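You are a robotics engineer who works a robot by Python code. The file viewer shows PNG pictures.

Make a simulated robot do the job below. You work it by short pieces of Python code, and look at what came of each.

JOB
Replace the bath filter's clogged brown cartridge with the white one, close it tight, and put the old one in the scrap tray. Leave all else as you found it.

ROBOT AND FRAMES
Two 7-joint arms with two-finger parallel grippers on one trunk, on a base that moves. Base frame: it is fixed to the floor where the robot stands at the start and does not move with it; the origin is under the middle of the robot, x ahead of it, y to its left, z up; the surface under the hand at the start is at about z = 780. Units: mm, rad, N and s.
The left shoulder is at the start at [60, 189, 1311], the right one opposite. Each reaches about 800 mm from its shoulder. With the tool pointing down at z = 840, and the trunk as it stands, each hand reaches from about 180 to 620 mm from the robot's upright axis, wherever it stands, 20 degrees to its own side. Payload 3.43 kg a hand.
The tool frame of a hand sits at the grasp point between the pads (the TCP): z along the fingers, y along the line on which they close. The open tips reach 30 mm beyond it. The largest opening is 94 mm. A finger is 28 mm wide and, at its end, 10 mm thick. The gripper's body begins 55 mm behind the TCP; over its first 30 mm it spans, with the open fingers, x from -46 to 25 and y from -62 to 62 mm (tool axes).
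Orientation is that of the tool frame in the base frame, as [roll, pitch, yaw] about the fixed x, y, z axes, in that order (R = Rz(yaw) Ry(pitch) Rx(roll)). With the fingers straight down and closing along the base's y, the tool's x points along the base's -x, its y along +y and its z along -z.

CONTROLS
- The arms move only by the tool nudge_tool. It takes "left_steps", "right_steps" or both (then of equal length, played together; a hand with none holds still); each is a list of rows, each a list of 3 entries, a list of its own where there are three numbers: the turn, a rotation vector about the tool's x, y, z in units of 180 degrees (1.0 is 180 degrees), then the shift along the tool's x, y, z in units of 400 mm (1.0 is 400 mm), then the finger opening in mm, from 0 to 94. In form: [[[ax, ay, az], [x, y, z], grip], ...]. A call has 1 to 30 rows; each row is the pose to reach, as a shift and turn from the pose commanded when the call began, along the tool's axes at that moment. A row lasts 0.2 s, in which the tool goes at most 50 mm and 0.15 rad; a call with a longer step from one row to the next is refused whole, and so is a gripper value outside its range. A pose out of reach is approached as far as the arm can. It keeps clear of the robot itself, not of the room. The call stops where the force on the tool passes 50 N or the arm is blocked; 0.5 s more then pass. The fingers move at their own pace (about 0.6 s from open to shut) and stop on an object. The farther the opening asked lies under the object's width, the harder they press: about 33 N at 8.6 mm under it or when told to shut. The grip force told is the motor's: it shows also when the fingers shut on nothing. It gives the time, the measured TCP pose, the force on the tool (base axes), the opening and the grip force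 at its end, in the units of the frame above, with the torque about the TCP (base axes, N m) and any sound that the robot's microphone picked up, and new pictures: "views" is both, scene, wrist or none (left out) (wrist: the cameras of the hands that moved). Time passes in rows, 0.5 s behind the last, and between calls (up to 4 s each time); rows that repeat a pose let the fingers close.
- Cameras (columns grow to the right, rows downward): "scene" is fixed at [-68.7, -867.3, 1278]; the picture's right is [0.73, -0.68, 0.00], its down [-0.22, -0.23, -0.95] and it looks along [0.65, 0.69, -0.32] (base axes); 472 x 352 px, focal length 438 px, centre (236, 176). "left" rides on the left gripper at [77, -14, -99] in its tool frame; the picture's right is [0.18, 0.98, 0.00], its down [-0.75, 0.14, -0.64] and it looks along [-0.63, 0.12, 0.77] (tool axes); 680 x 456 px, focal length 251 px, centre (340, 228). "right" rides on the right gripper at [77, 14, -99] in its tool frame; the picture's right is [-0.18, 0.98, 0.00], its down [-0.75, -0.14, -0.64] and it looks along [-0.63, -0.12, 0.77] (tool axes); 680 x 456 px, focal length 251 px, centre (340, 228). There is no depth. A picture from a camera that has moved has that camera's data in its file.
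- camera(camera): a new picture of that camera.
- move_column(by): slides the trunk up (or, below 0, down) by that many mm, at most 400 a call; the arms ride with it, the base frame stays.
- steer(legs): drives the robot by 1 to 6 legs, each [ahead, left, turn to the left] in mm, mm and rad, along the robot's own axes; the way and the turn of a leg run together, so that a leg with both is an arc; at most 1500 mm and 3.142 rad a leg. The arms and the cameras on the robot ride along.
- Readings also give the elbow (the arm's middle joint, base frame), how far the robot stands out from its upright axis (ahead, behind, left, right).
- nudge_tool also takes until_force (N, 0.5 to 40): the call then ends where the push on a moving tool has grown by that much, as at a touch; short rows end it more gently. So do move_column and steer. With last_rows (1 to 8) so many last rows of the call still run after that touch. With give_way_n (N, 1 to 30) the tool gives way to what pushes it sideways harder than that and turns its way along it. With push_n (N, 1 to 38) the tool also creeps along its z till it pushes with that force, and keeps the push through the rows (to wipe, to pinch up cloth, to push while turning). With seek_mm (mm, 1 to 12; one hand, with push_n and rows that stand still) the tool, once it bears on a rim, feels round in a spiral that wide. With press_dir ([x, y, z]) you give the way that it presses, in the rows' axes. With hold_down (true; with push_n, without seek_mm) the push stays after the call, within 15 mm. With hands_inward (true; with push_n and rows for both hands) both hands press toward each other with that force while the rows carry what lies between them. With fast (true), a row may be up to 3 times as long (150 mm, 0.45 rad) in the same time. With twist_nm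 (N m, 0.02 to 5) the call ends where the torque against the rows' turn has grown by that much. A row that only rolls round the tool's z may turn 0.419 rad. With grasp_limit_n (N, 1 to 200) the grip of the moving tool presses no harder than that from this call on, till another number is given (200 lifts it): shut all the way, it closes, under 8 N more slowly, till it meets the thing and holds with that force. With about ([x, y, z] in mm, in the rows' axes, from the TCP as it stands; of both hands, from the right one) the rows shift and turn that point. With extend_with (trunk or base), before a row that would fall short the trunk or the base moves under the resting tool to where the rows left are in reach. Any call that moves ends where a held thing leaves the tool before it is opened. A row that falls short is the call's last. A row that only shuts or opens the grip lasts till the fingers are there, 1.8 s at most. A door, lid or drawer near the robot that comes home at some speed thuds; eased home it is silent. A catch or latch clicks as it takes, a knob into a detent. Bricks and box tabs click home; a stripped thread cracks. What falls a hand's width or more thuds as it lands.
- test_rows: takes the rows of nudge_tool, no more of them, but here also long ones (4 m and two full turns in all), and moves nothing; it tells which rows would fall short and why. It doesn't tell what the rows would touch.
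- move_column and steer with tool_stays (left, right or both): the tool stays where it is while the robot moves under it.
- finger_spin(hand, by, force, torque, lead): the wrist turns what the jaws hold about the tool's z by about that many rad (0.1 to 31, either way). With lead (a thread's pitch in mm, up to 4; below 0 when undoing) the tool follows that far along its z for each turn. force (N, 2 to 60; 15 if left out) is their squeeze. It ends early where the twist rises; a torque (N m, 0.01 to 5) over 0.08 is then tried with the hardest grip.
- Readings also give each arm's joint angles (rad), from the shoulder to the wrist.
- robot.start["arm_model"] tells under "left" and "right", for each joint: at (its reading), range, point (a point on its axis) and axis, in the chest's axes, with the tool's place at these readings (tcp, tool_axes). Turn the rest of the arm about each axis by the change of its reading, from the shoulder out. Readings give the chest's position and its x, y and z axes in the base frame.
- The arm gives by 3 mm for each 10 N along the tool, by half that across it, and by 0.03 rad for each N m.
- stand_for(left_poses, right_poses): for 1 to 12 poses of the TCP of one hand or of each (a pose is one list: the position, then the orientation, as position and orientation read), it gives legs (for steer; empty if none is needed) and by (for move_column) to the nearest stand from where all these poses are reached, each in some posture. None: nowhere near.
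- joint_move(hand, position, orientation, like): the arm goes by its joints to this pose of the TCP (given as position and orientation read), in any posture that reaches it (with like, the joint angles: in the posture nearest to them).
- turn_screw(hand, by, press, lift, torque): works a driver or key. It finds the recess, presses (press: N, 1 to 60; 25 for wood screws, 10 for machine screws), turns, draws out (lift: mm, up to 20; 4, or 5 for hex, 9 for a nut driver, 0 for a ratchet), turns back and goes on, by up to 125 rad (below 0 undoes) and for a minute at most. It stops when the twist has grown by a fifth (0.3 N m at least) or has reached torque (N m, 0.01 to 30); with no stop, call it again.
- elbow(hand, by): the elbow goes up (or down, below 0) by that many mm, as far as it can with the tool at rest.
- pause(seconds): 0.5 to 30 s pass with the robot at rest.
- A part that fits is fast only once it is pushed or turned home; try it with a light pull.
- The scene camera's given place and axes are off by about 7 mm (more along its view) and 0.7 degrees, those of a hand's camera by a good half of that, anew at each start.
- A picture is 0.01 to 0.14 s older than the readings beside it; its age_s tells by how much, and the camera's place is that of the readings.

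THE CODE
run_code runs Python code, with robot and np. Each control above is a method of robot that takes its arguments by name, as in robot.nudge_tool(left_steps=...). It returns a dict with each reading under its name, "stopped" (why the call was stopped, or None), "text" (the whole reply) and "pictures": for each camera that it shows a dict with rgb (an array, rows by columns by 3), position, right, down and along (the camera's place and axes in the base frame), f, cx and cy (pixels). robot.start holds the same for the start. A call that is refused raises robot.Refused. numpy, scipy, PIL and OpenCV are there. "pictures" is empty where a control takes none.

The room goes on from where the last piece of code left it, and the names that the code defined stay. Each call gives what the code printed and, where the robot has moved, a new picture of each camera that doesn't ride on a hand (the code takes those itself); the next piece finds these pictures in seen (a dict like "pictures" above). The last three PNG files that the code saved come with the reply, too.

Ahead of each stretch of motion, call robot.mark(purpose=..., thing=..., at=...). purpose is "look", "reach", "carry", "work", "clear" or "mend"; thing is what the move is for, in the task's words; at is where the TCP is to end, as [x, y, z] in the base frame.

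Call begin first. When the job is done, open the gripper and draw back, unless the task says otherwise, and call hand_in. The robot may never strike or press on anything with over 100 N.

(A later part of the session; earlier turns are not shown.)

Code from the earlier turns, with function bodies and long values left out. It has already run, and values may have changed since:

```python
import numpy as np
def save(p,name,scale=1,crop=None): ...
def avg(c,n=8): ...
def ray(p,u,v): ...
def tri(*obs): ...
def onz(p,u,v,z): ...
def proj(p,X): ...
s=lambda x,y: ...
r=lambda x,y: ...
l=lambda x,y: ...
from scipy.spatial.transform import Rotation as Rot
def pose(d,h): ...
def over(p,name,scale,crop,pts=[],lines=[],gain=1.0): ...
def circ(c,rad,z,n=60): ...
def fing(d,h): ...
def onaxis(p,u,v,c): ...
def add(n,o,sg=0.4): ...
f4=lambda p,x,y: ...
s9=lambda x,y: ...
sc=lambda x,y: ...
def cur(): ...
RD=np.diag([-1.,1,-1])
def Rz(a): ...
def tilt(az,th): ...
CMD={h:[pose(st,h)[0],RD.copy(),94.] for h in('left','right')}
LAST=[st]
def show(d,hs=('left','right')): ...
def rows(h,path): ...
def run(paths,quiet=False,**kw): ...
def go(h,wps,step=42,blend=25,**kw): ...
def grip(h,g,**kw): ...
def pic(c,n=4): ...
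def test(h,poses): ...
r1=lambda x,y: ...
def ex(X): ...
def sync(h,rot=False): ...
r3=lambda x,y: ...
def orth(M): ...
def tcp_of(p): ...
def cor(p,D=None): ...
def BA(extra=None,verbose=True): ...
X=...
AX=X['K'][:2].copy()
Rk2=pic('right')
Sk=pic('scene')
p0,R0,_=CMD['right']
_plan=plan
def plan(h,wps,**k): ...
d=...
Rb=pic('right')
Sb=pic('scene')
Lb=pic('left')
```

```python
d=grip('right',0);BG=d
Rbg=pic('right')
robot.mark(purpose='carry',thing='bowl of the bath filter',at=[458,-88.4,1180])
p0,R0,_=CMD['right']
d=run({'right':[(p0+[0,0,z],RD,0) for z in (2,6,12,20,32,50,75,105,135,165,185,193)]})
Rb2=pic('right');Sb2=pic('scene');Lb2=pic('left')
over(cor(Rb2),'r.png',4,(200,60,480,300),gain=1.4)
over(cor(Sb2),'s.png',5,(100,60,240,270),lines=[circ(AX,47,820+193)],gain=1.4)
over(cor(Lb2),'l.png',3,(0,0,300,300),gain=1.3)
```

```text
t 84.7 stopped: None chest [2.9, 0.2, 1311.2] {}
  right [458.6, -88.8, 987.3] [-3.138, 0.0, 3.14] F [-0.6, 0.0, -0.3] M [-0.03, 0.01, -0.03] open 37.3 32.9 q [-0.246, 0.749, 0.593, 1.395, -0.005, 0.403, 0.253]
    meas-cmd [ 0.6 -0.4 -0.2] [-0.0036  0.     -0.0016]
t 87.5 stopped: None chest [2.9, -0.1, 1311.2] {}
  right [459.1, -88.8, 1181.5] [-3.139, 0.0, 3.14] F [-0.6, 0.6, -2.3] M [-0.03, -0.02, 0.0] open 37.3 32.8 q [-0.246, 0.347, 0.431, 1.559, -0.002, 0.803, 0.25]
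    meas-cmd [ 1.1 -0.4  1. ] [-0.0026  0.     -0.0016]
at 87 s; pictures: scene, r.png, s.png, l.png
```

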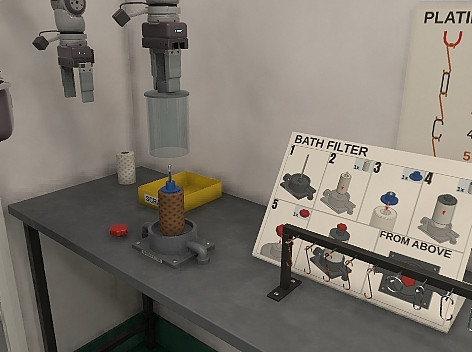

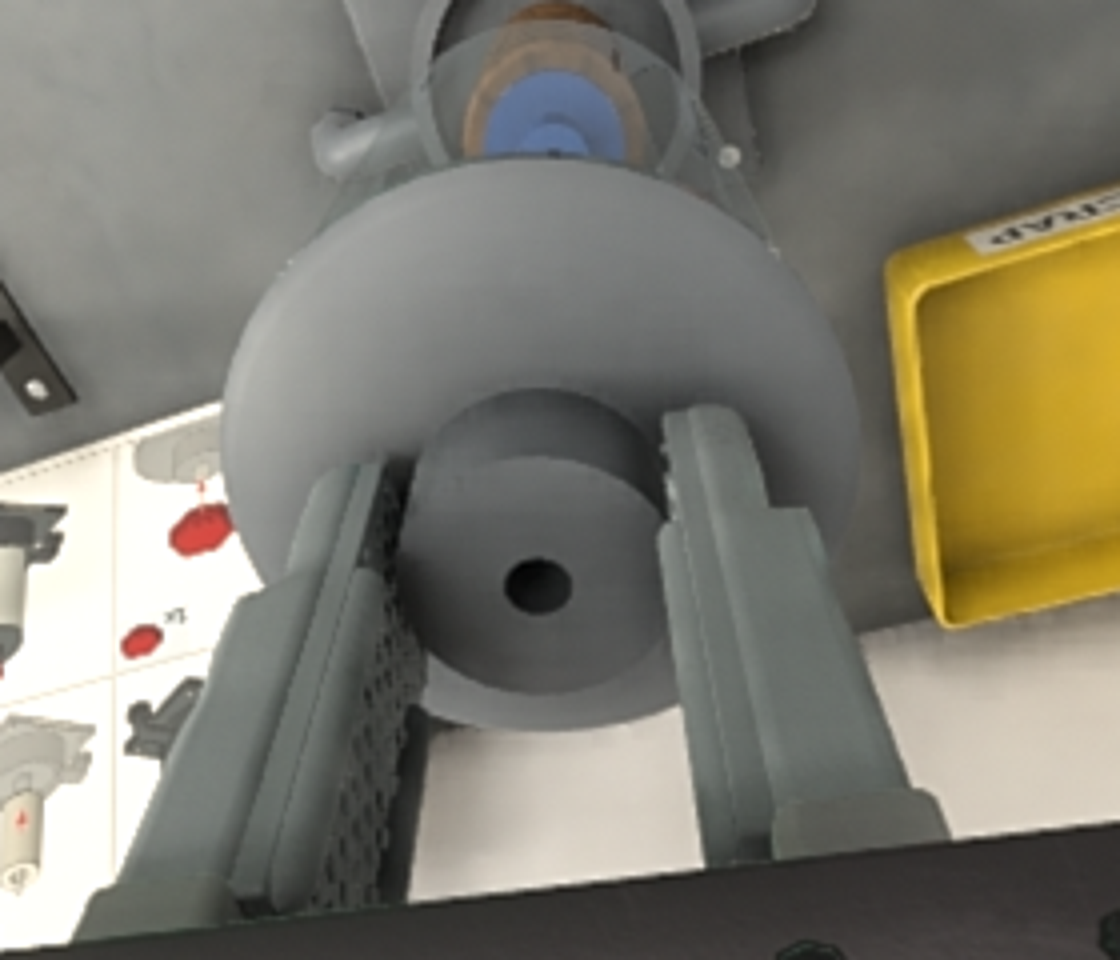

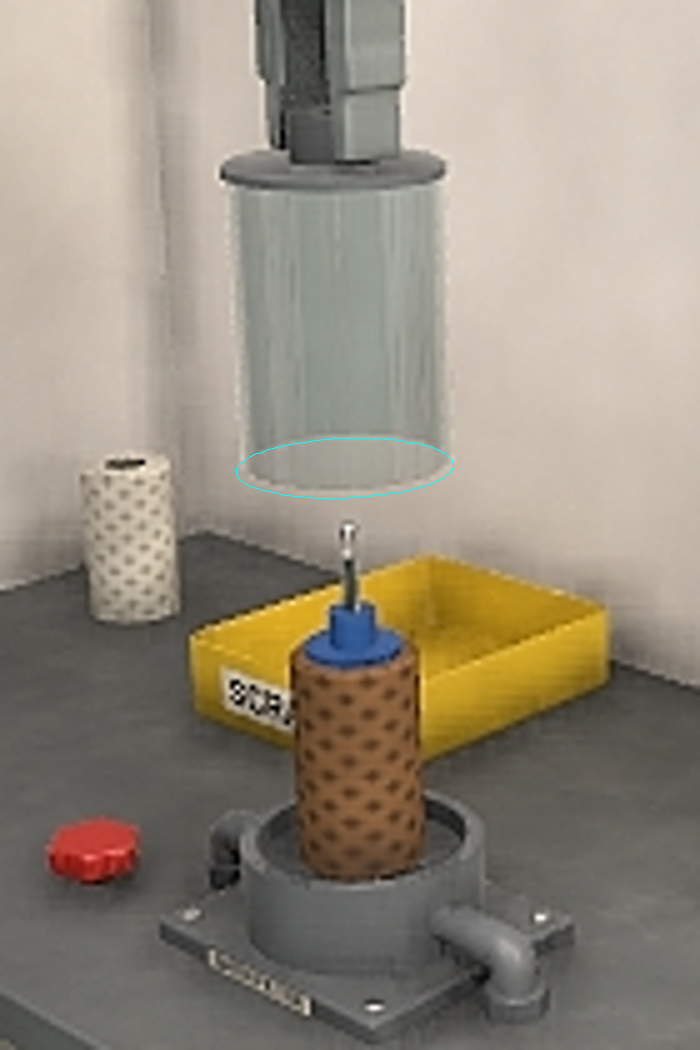

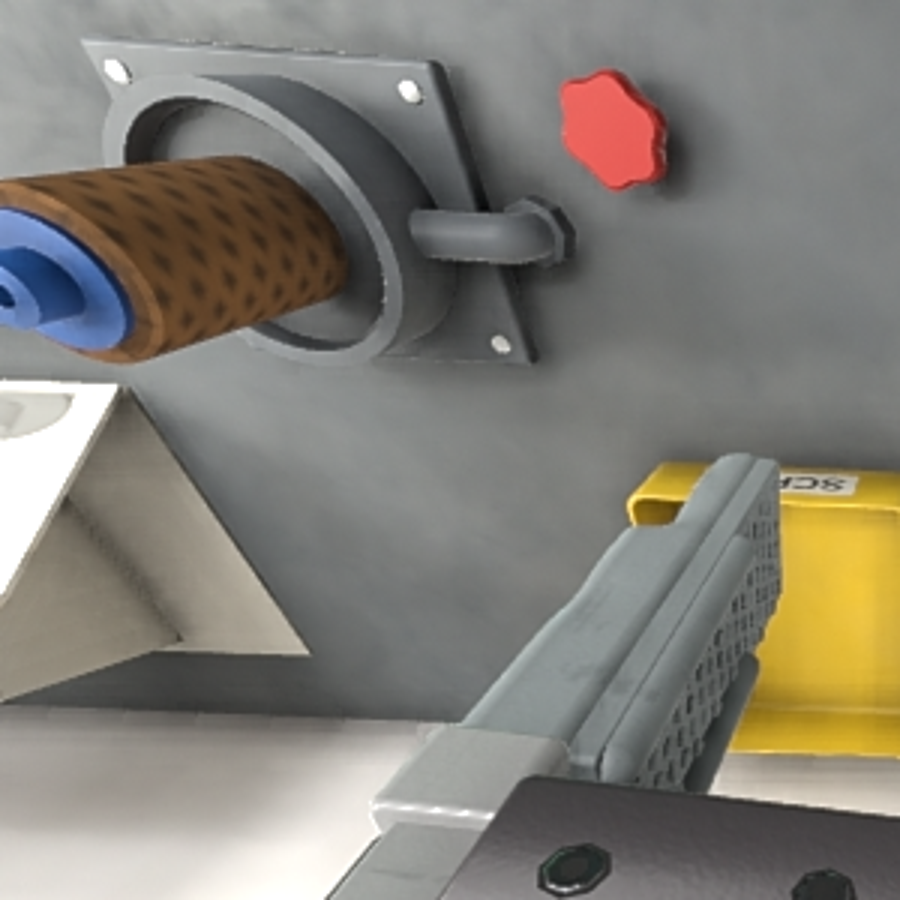

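```python
BP=np.array([425,-272])
robot.mark(purpose='carry',thing='bowl of the bath filter',at=[425,-272,946])
d=go('right',[[440,-200,1178],[425,-272,1100],[425,-272,956]],blend=50)
d=go('right',[[425,-272,941]],step=2.5,until_force=3)
BSET=d
Rb3=pic('right');Sb3=pic('scene',8)
c=cor(Sb3)
for n,x,y in [('boss top',352,607),('flange',355,645),('cart top',356,655)]: print(n,onaxis(c,100+x/5,60+y/5,AX).round(1))
over(cor(Rb3),'r.png',2,None,gain=1.4)
ln=[circ(AX,10,945),circ(AX,22,926),circ(AX,28.5,923)]
over(c,'s.png',12,(140,155,205,215),lines=ln,gain=1.4)
over(cor(Lb2),'l.png',8,(0,30,140,140),lines=ln+[circ(AX,28.5,821)],gain=1.3)
```

```text
t 90.6 stopped: None chest [3.2, 0.7, 1310.8] {}
  right [427.4, -272.2, 956.1] [-3.139, 0.0, 3.14] F [0.1, -0.4, -3.2] M [0.02, -0.01, 0.02] open 37.2 32.4 q [0.223, 0.75, 0.684, 1.447, -0.005, 0.26, -0.216]
    meas-cmd [ 2.4 -0.2  0.1] [-0.0026  0.     -0.0016]
t 92.6 stopped: stopped in row 7 (right hand): the force on the tool changed by as much as was asked; the commanded pose now lies on the row's line, as far along as the tool got chest [3.4, 0.7, 1310.8] {}
  right [424.7, -271.8, 944.5] [-3.139, 0.0, 3.14] F [1.1, -0.3, -2.7] M [0.01, 0.0, 0.02] open 37.2 32.6 q [0.225, 0.787, 0.689, 1.422, -0.003, 0.241, -0.22]
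    meas-cmd [-0.3  0.2  3.5] [-0.0026  0.     -0.0016]
boss top [458.2 -88.6 947.9]
flange [458.7 -88.9 929.7]
cart top [458.9 -89.  924.9]
at 93 s; pictures: scene, r.png, s.png, l.png
```

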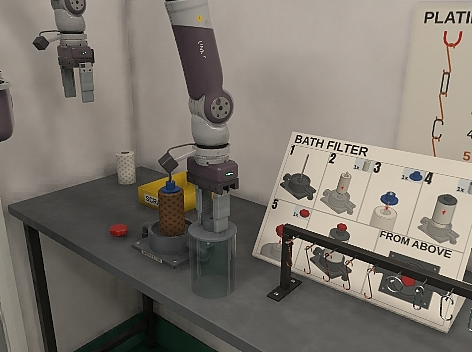

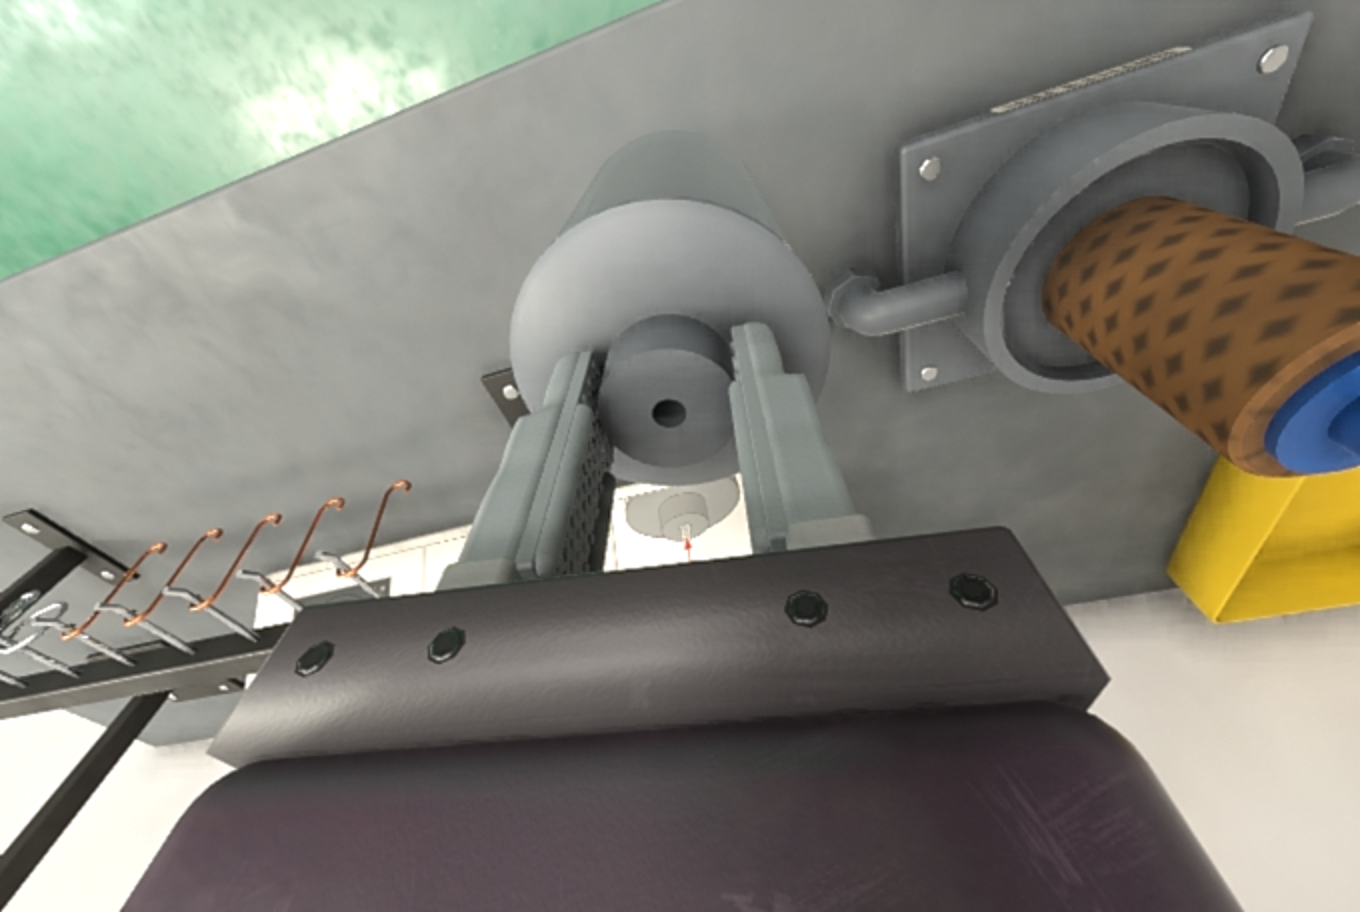

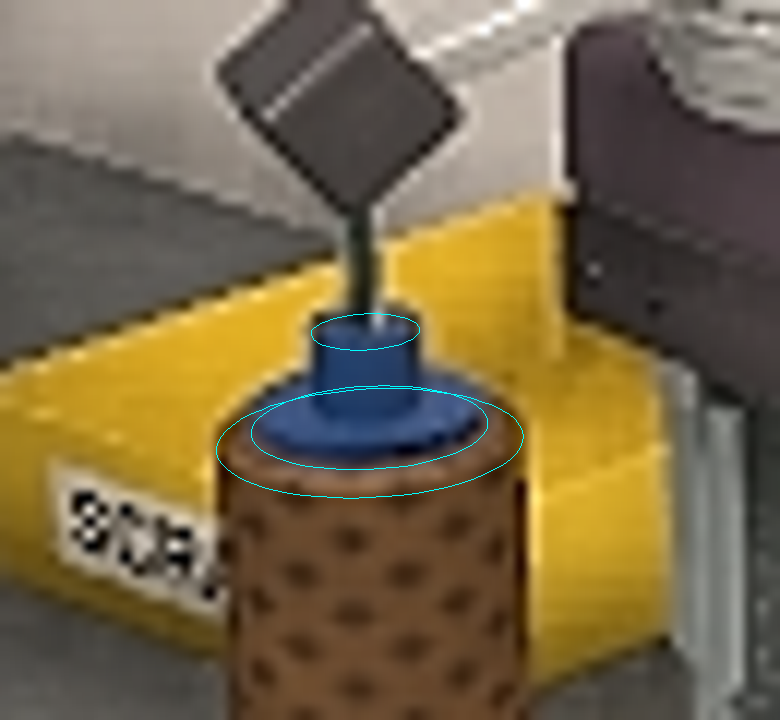

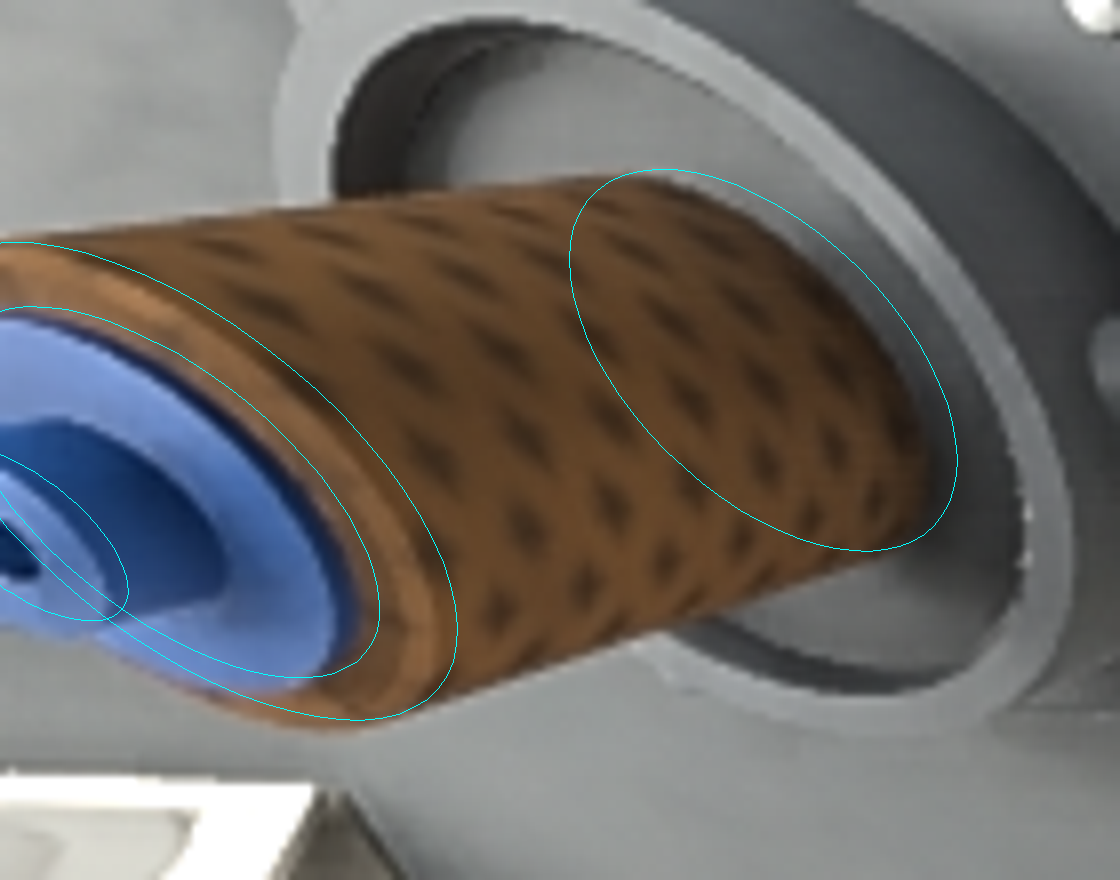

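```python
CMD['right'][0]=np.array([425.5,-272,944.7])
robot.mark(purpose='clear',thing='bowl of the bath filter',at=[425,-272,985])
p0,R0,_=CMD['right']
d=run({'right':[(p0-[0,0,0.6],R0,42),(p0-[0,0,0.6],R0,56)]},quiet=True);BOPEN=d
Rb4=pic('right')
robot.mark(purpose='reach',thing='blue cap on the brown cartridge',at=[458,-88.6,963.5])
d=go('right',[([425.5,-272,1000],RD,56),[448,-150,1045],([458,-88.6,1040],RD,46),([458,-88.6,963.5],RD,42)],blend=24)
Rc1=pic('right');Sc1=pic('scene')
print(tcp_of(Rc1)[0])
ln=[circ(AX,10,947),circ(AX,22,930.5),circ(AX,28.5,927),circ(AX,4,987)]
over(cor(Rc1),'r.png',4,(200,60,480,300),lines=ln+fing(d,'right'),gain=1.4)
over(cor(Sc1),'s.png',12,(140,155,205,215),gain=1.4)
SH=np.array([61,188.7])
def lpose(p,th,roll=0):
    p=np.array(p,float);az=np.arctan2(*(p[:2]-SH)[::-1]);return tilt(az,th)@Rz(roll)
TH=np.radians(55)
def lplan(wps,th0=TH,roll0=0,frac=1.0,**k):
    R0=CMD['left'][1]
    pth=plan('left',[(w[0],R0,w[1]) for w in wps],**k);n=len(pth);out=[]
    for i,(p,_,g) in enumerate(pth):
        f=min(1,(i+1)/(n*frac));out.append((p,lpose(p,th0+(TH-th0)*f,roll0*(1-f)),g))
    return out
print(Rot.from_matrix(lpose(CMD['left'][0],0,0.17).T@RD).as_rotvec())
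u=(AX-SH)/np.linalg.norm(AX-SH)
pre=np.r_[AX-85*u,950]
pl=lplan([(pre,94)],th0=0,roll0=0.17,n=14)
print(robot.test_rows(left_steps=rows('left',pl+[(np.array(p,float),lpose(p,TH),94) for p in ([458,-88,905],[458,-88,1090],[550,30,1050],[645,145,865],[610,388,860])]))['text'])
```

```text
t 96.2 stopped: None chest [3.2, 0.8, 1310.8] {}
  right [458.1, -88.1, 962.7] [3.138, 0.0, 3.138] F [0.3, -0.3, -0.1] M [0.03, 0.0, -0.01] open 41.7 0.0 q [-0.246, 0.817, 0.609, 1.344, 0.009, 0.37, 0.241]
    meas-cmd [ 0.1  0.5 -0.8] [ 0.0036 -0.     -0.0036]
[458.72940611 -88.2590955  962.77816626]
[0.00000000e+00 0.00000000e+00 8.35242641e-05]
left hand would fall short: row 16, 17, 18 (row 16: the arm would meet the other arm; short by 74.0 mm and 0.0 rad; another posture of the arm reaches the last pose; with extend_with the robot looks for a place from which the rows are in reach)
at 96 s; pictures: scene, r.png, s.png
```

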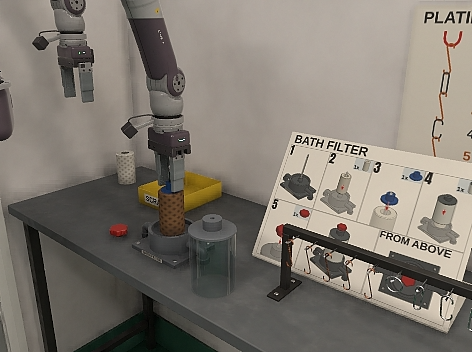

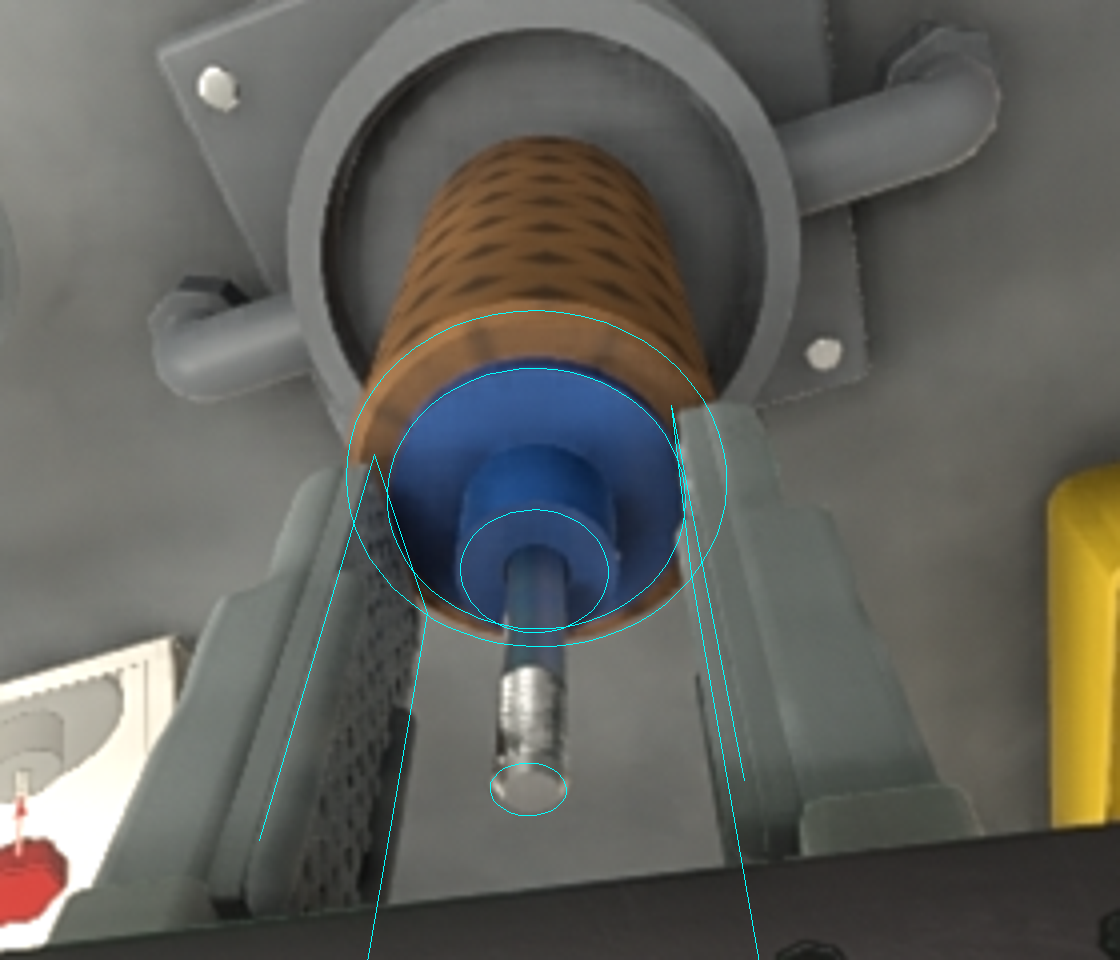

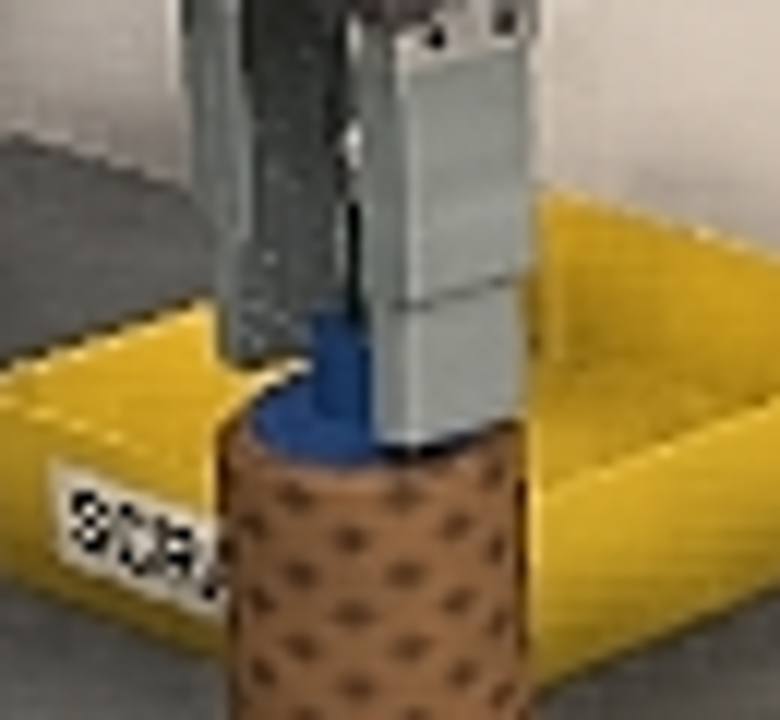

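```python
d=grip('right',0);CG=d;CGcmd=[CMD['right'][0].copy(),CMD['right'][1].copy()]
Rcg=pic('right');print(tcp_of(Rcg)[0])
robot.mark(purpose='carry',thing='blue cap',at=[425,-275,1060])
p0,R0,_=CMD['right']
d=run({'right':[(p0+[0,0,z],RD,0) for z in (3,10,22,38,56,76,90)]})
Rc2=pic('right');Sc2=pic('scene');Lc2=pic('left')
over(cor(Rc2),'r.png',4,(200,60,480,300),gain=1.4)
over(cor(Sc2),'s.png',10,(135,125,205,215),gain=1.4)
over(cor(Lc2),'l.png',8,(0,30,140,140),lines=[circ(AX,28.5,926),circ(AX,28.5,825)],gain=1.3)
```

```text
t 96.9 stopped: None chest [3.0, 0.8, 1310.8] {}
  right [458.0, -87.9, 963.2] [-3.14, 0.001, 3.139] F [0.6, 0.1, 0.0] M [-0.02, -0.05, -0.02] open 20.8 32.6 q [-0.25, 0.815, 0.609, 1.344, -0.005, 0.37, 0.258]
    meas-cmd [-0.   0.7 -0.3] [-0.0016 -0.001  -0.0026]
[457.9979856  -88.31913324 963.69173504]
t 99.2 stopped: None chest [3.0, 0.7, 1310.8] {}
  right [459.1, -88.4, 1053.3] [-3.14, 0.001, 3.139] F [0.0, 0.8, 0.2] M [0.04, -0.04, -0.02] open 20.8 33.2 q [-0.246, 0.579, 0.567, 1.484, -0.003, 0.508, 0.253]
    meas-cmd [ 1.1  0.2 -0.2] [-0.0016 -0.001  -0.0026]
at 99 s; pictures: scene, r.png, s.png, l.png
```

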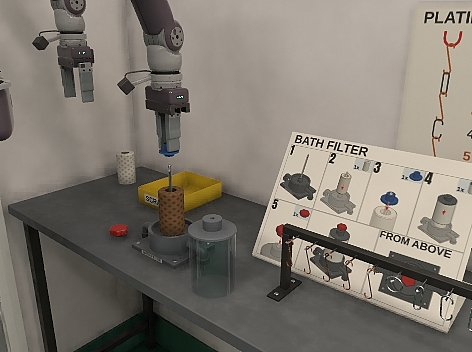

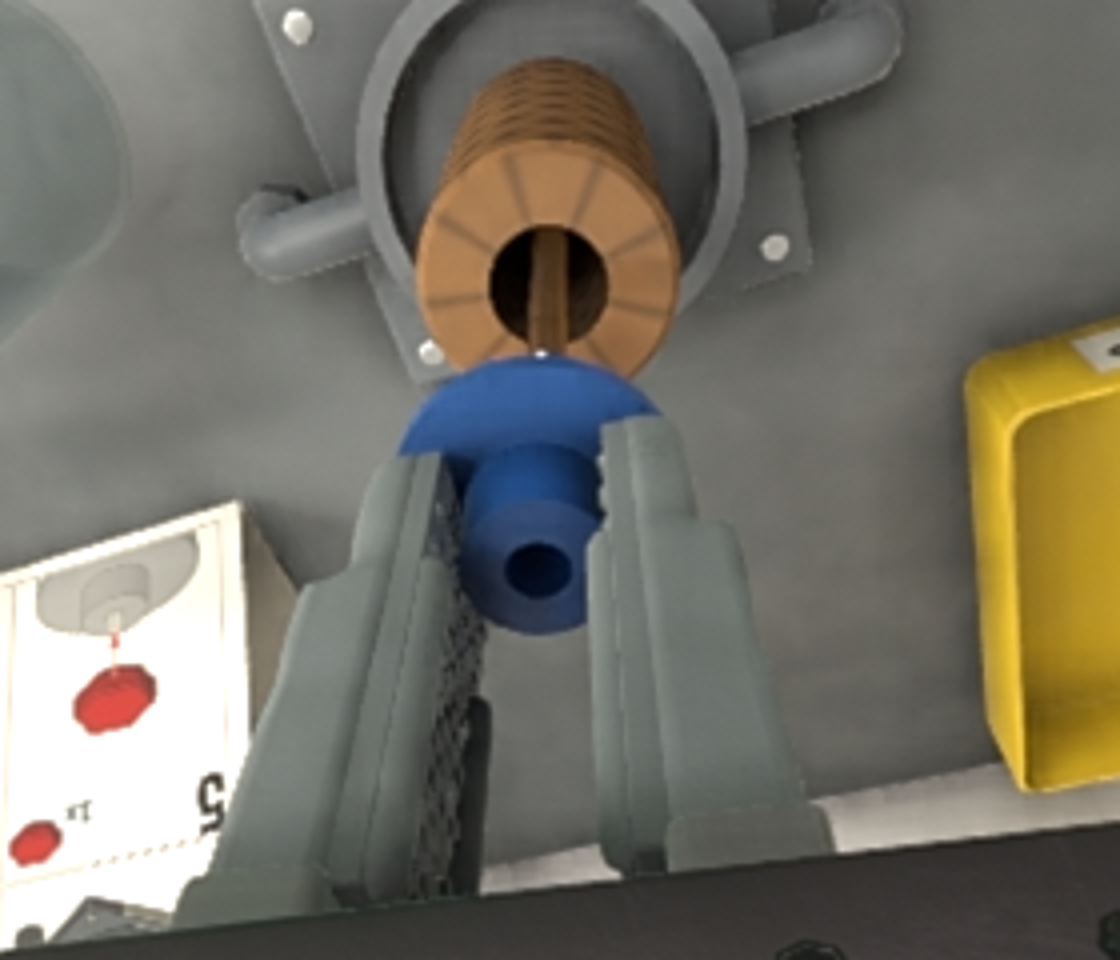

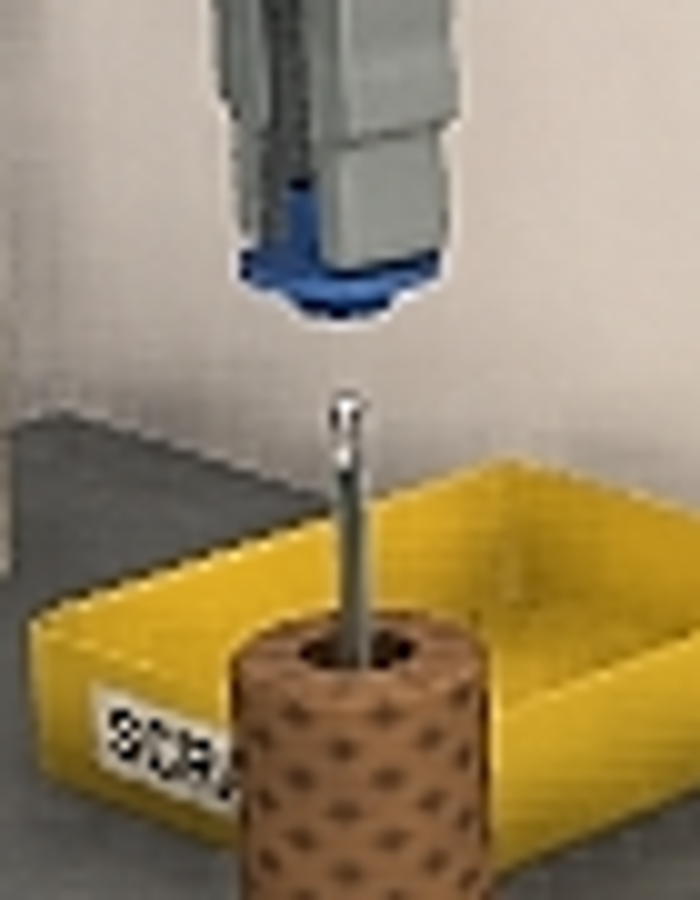

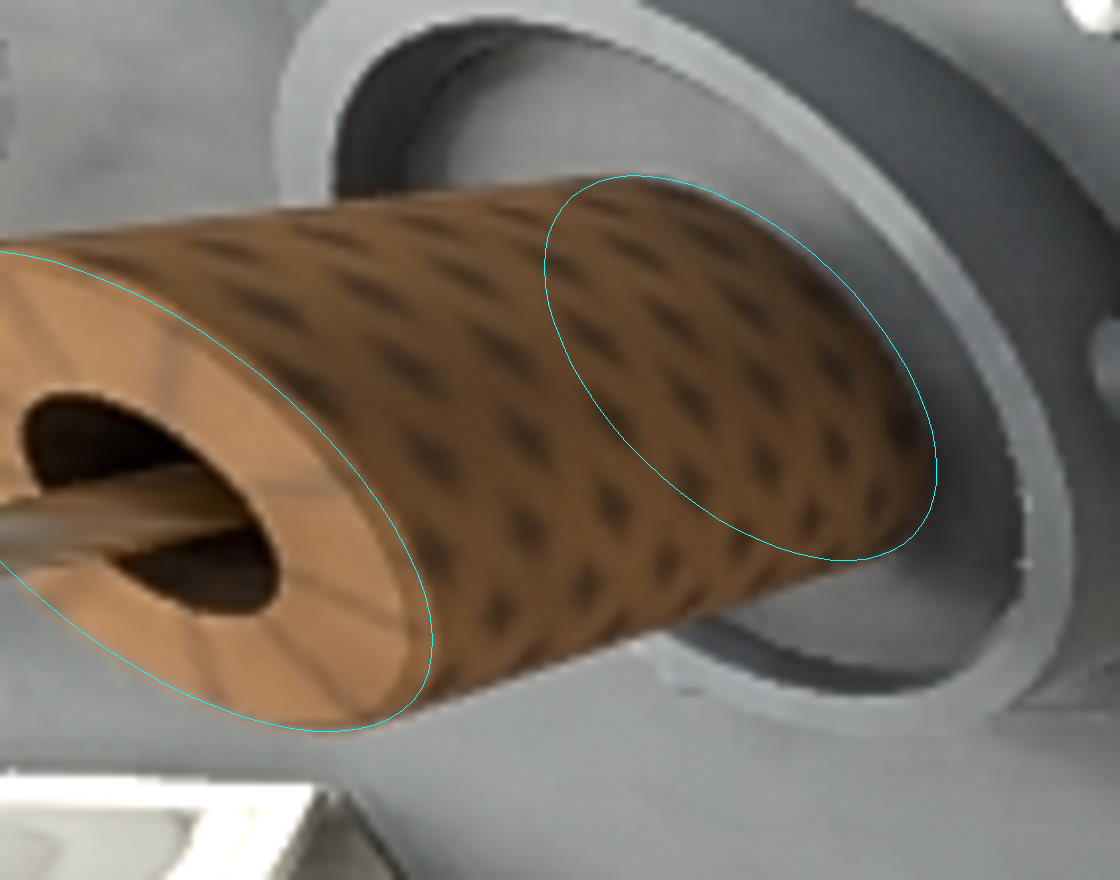

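```python
GL=np.r_[AX-6*u,908]
pl=lplan([(np.r_[AX-105*u,965],92),(GL,84)],th0=0,roll0=0.17,frac=0.75,n=16,blend=30)
pr=plan('right',[[410,-290,1055]],n=7);pr+= [pr[-1]]*(16-7)
print(robot.test_rows(left_steps=rows('left',pl),right_steps=rows('right',pr))['text'])
print(np.array([p[0] for p in pl]).round())
```

```text
every row is in reach
[[ 414.  237. 1117.]
 [ 410.  212. 1102.]
 [ 406.  187. 1088.]
 [ 402.  162. 1074.]
 [ 398.  137. 1059.]
 [ 394.  111. 1045.]
 [ 390.   87. 1031.]
 [ 386.   61. 1016.]
 [ 382.   36. 1002.]
 [ 378.   11.  988.]
 [ 375.  -14.  973.]
 [ 382.  -34.  959.]
 [ 401.  -49.  944.]
 [ 422.  -63.  930.]
 [ 443.  -78.  915.]
 [ 453.  -85.  908.]]
at 99 s; pictures: scene
```

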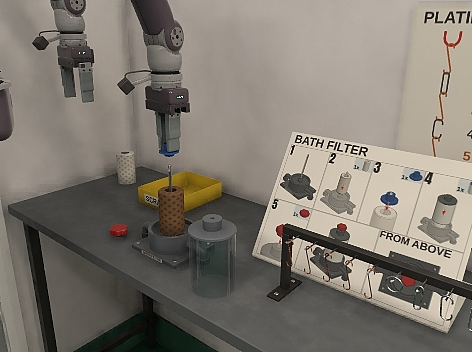

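```python
robot.mark(purpose='reach',thing='brown cartridge',at=GL.tolist())
d=run({'left':pl,'right':pr})
L1=pic('left');S4=pic('scene');R4=pic('right')
print(tcp_of(L1)[0])
lnc=[circ(AX,28.5,926),circ(AX,28.5,825),circ(AX,4,987),circ(AX,56,833),np.array([[*AX,926],[*AX,987]])]
over(cor(L1),'l.png',2,None,lines=lnc+fing(d,'left'),pts=[X[k] for k in 'ABCD'],gain=1.3)
over(cor(R4),'r.png',4,(400,20,680,260),lines=lnc+fing(d,'left'),gain=1.5)
over(cor(S4),'s.png',5,(40,110,240,280),lines=fing(d,'left'),gain=1.4)
```

```text
t 103.5 stopped: None chest [1.9, -1.6, 1310.5] {}
  left [453.5, -83.8, 909.4] [3.137, 0.958, 2.529] F [0.4, -0.5, -0.5] M [-0.02, 0.01, 0.01] open 83.9 0.0 q [-0.607, 1.098, 0.796, 1.274, 0.0, -0.986, -0.003]
    meas-cmd [0.1 1.4 1.4] [0.0033 0.0001 0.0005]
  right [408.3, -292.1, 1054.3] [3.141, 0.001, 3.139] F [-0.6, 0.2, 0.4] M [0.02, 0.0, 0.01] open 20.8 33.0 q [0.283, 0.443, 0.649, 1.656, 0.0, 0.389, -0.279]
    meas-cmd [-1.7 -2.1 -0.7] [ 0.0006 -0.001  -0.0026]
[453.0432666  -84.49764084 909.48288773]
at 104 s; pictures: scene, l.png, r.png, s.png
```

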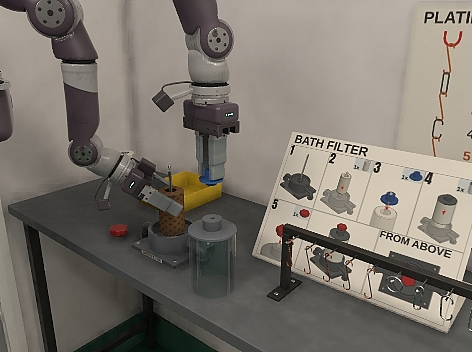

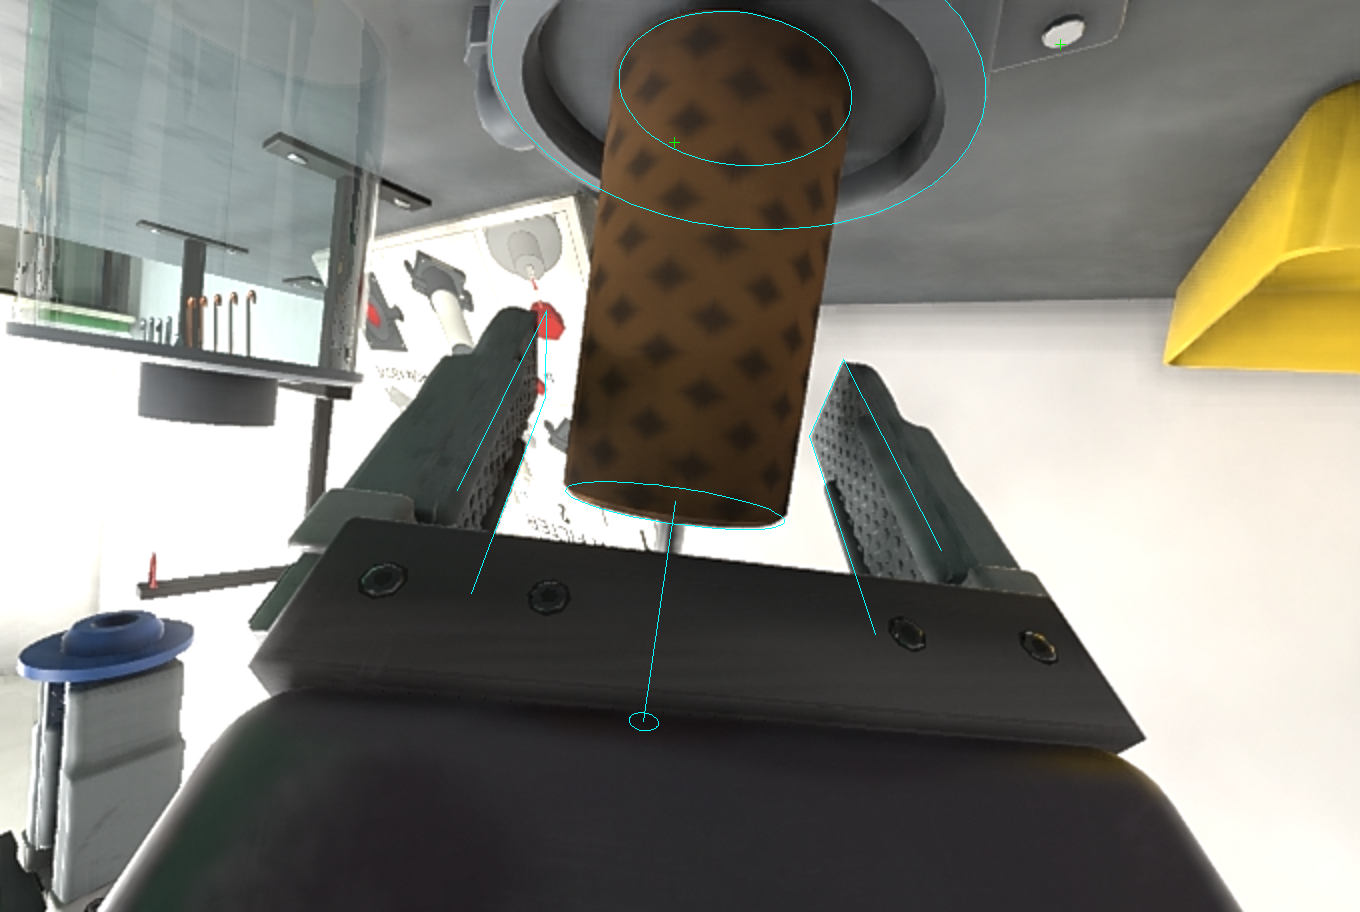

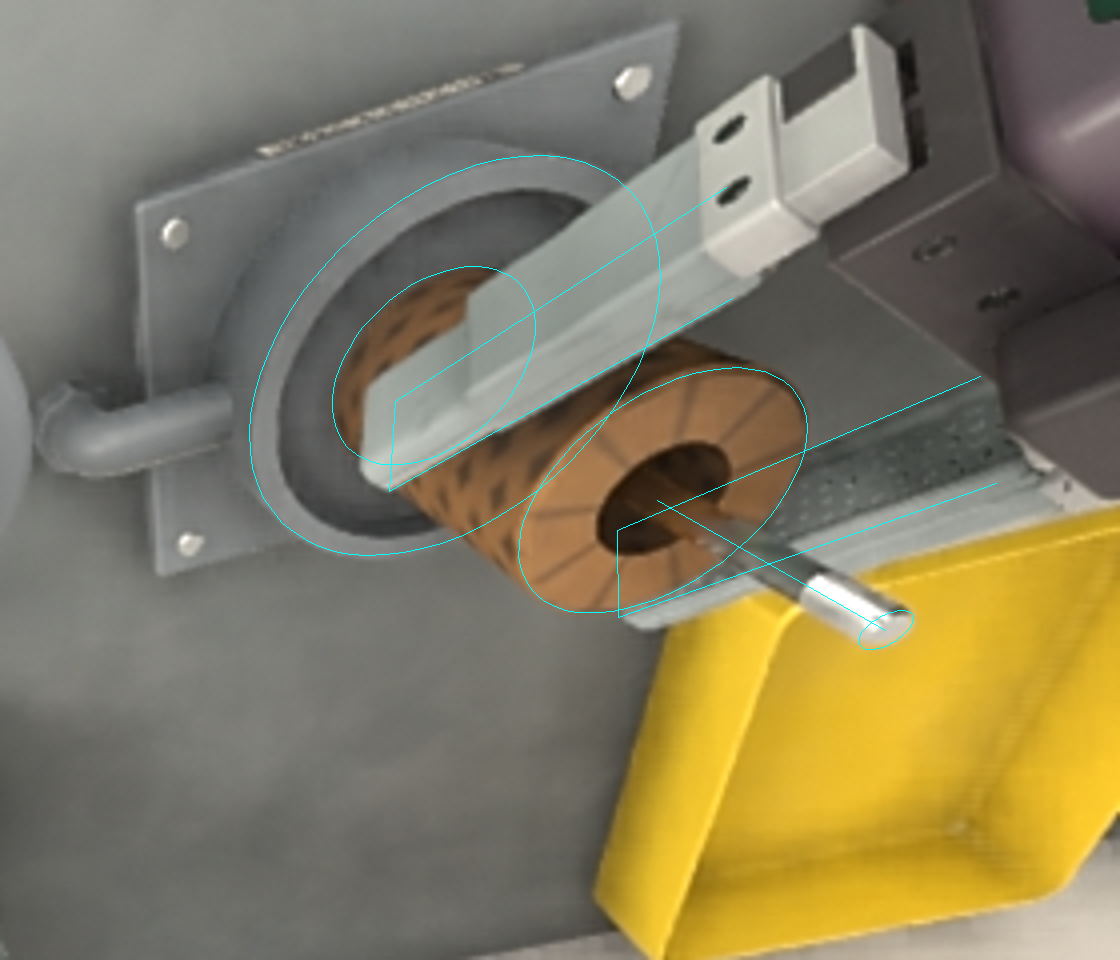

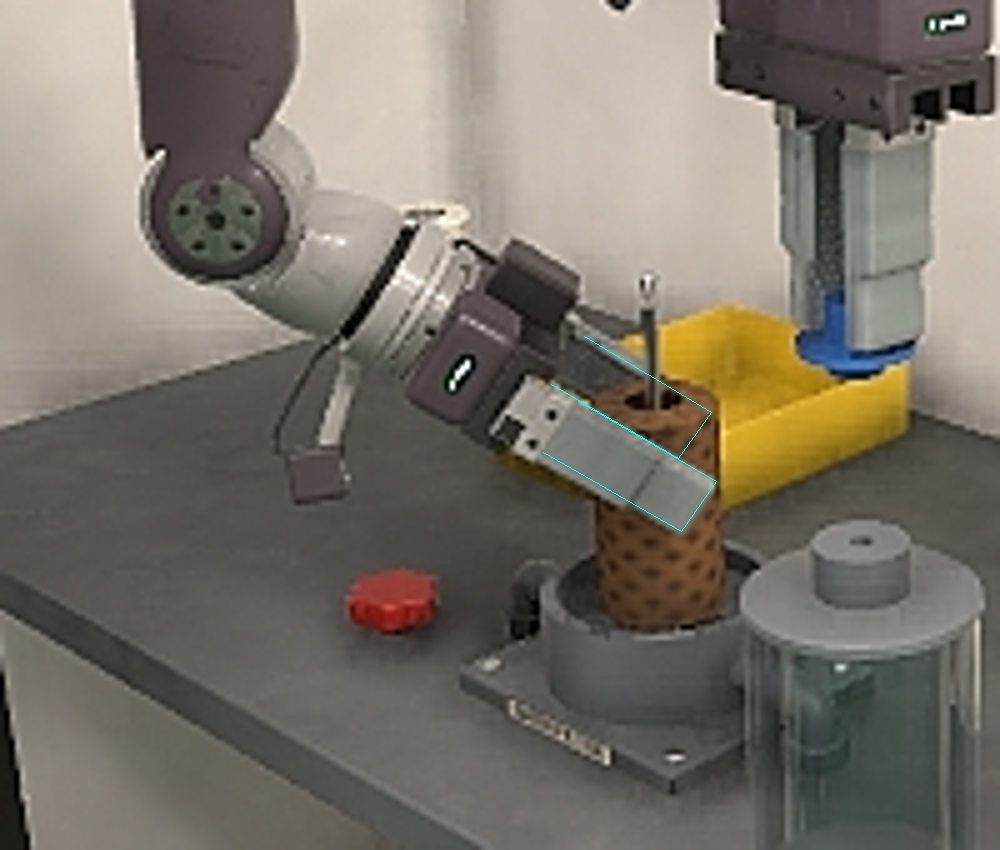

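```python
d=grip('left',0,grasp_limit_n=25);OG=d;OGcmd=[CMD['left'][0].copy(),CMD['left'][1].copy()]
Log=pic('left');print(tcp_of(Log)[0])
robot.mark(purpose='carry',thing='brown cartridge',at=[630,141,866])
p0,R0,_=CMD['left']
d=run({'left':[(p0+[0,0,z],R0,0) for z in (3,9,20,38,65,100,135,165,183)]})
Lo2=pic('left');S5=pic('scene');R5=pic('right');OUP=d
print(tcp_of(Lo2)[0])
lnc2=[circ(AX,28.5,926+183),circ(AX,28.5,825+183),circ(AX,4,987),circ(AX,56,833),np.array([[*AX,826],[*AX,987]])]
over(cor(Lo2),'l.png',2,None,lines=lnc2,gain=1.3)
over(cor(R5),'r.png',4,(400,20,680,260),lines=lnc2[2:4]+[circ(AX,12,825)],gain=1.5)
over(cor(S5),'s.png',5,(90,70,240,280),lines=lnc2[:2],gain=1.4)
```

```text
t 104.9 stopped: None chest [1.6, -1.7, 1310.6] {}
  left [454.4, -84.4, 910.2] [3.139, 0.958, 2.529] F [-0.1, -0.6, 1.5] M [0.0, -0.03, 0.02] open 60.5 23.4 q [-0.607, 1.1, 0.794, 1.271, 0.0, -0.983, -0.002]
    meas-cmd [1.  0.8 2.2] [ 0.0023  0.0007 -0.0011]
[454.34962343 -85.22154002 910.73054758]
t 107.2 stopped: None chest [1.7, -1.6, 1310.5] {}
  left [451.7, -84.5, 1092.3] [3.141, 0.957, 2.535] F [0.1, 0.0, -0.6] M [0.01, 0.01, 0.0] open 60.5 22.6 q [-0.607, 0.461, 0.778, 1.745, -0.002, -0.801, 0.0]
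    meas-cmd [-1.7  0.7  1.3] [0.002  0.0022 0.0033]
[ 452.05674528  -84.78064362 1092.0469779 ]
at 107 s; pictures: scene, l.png, r.png, s.png
```

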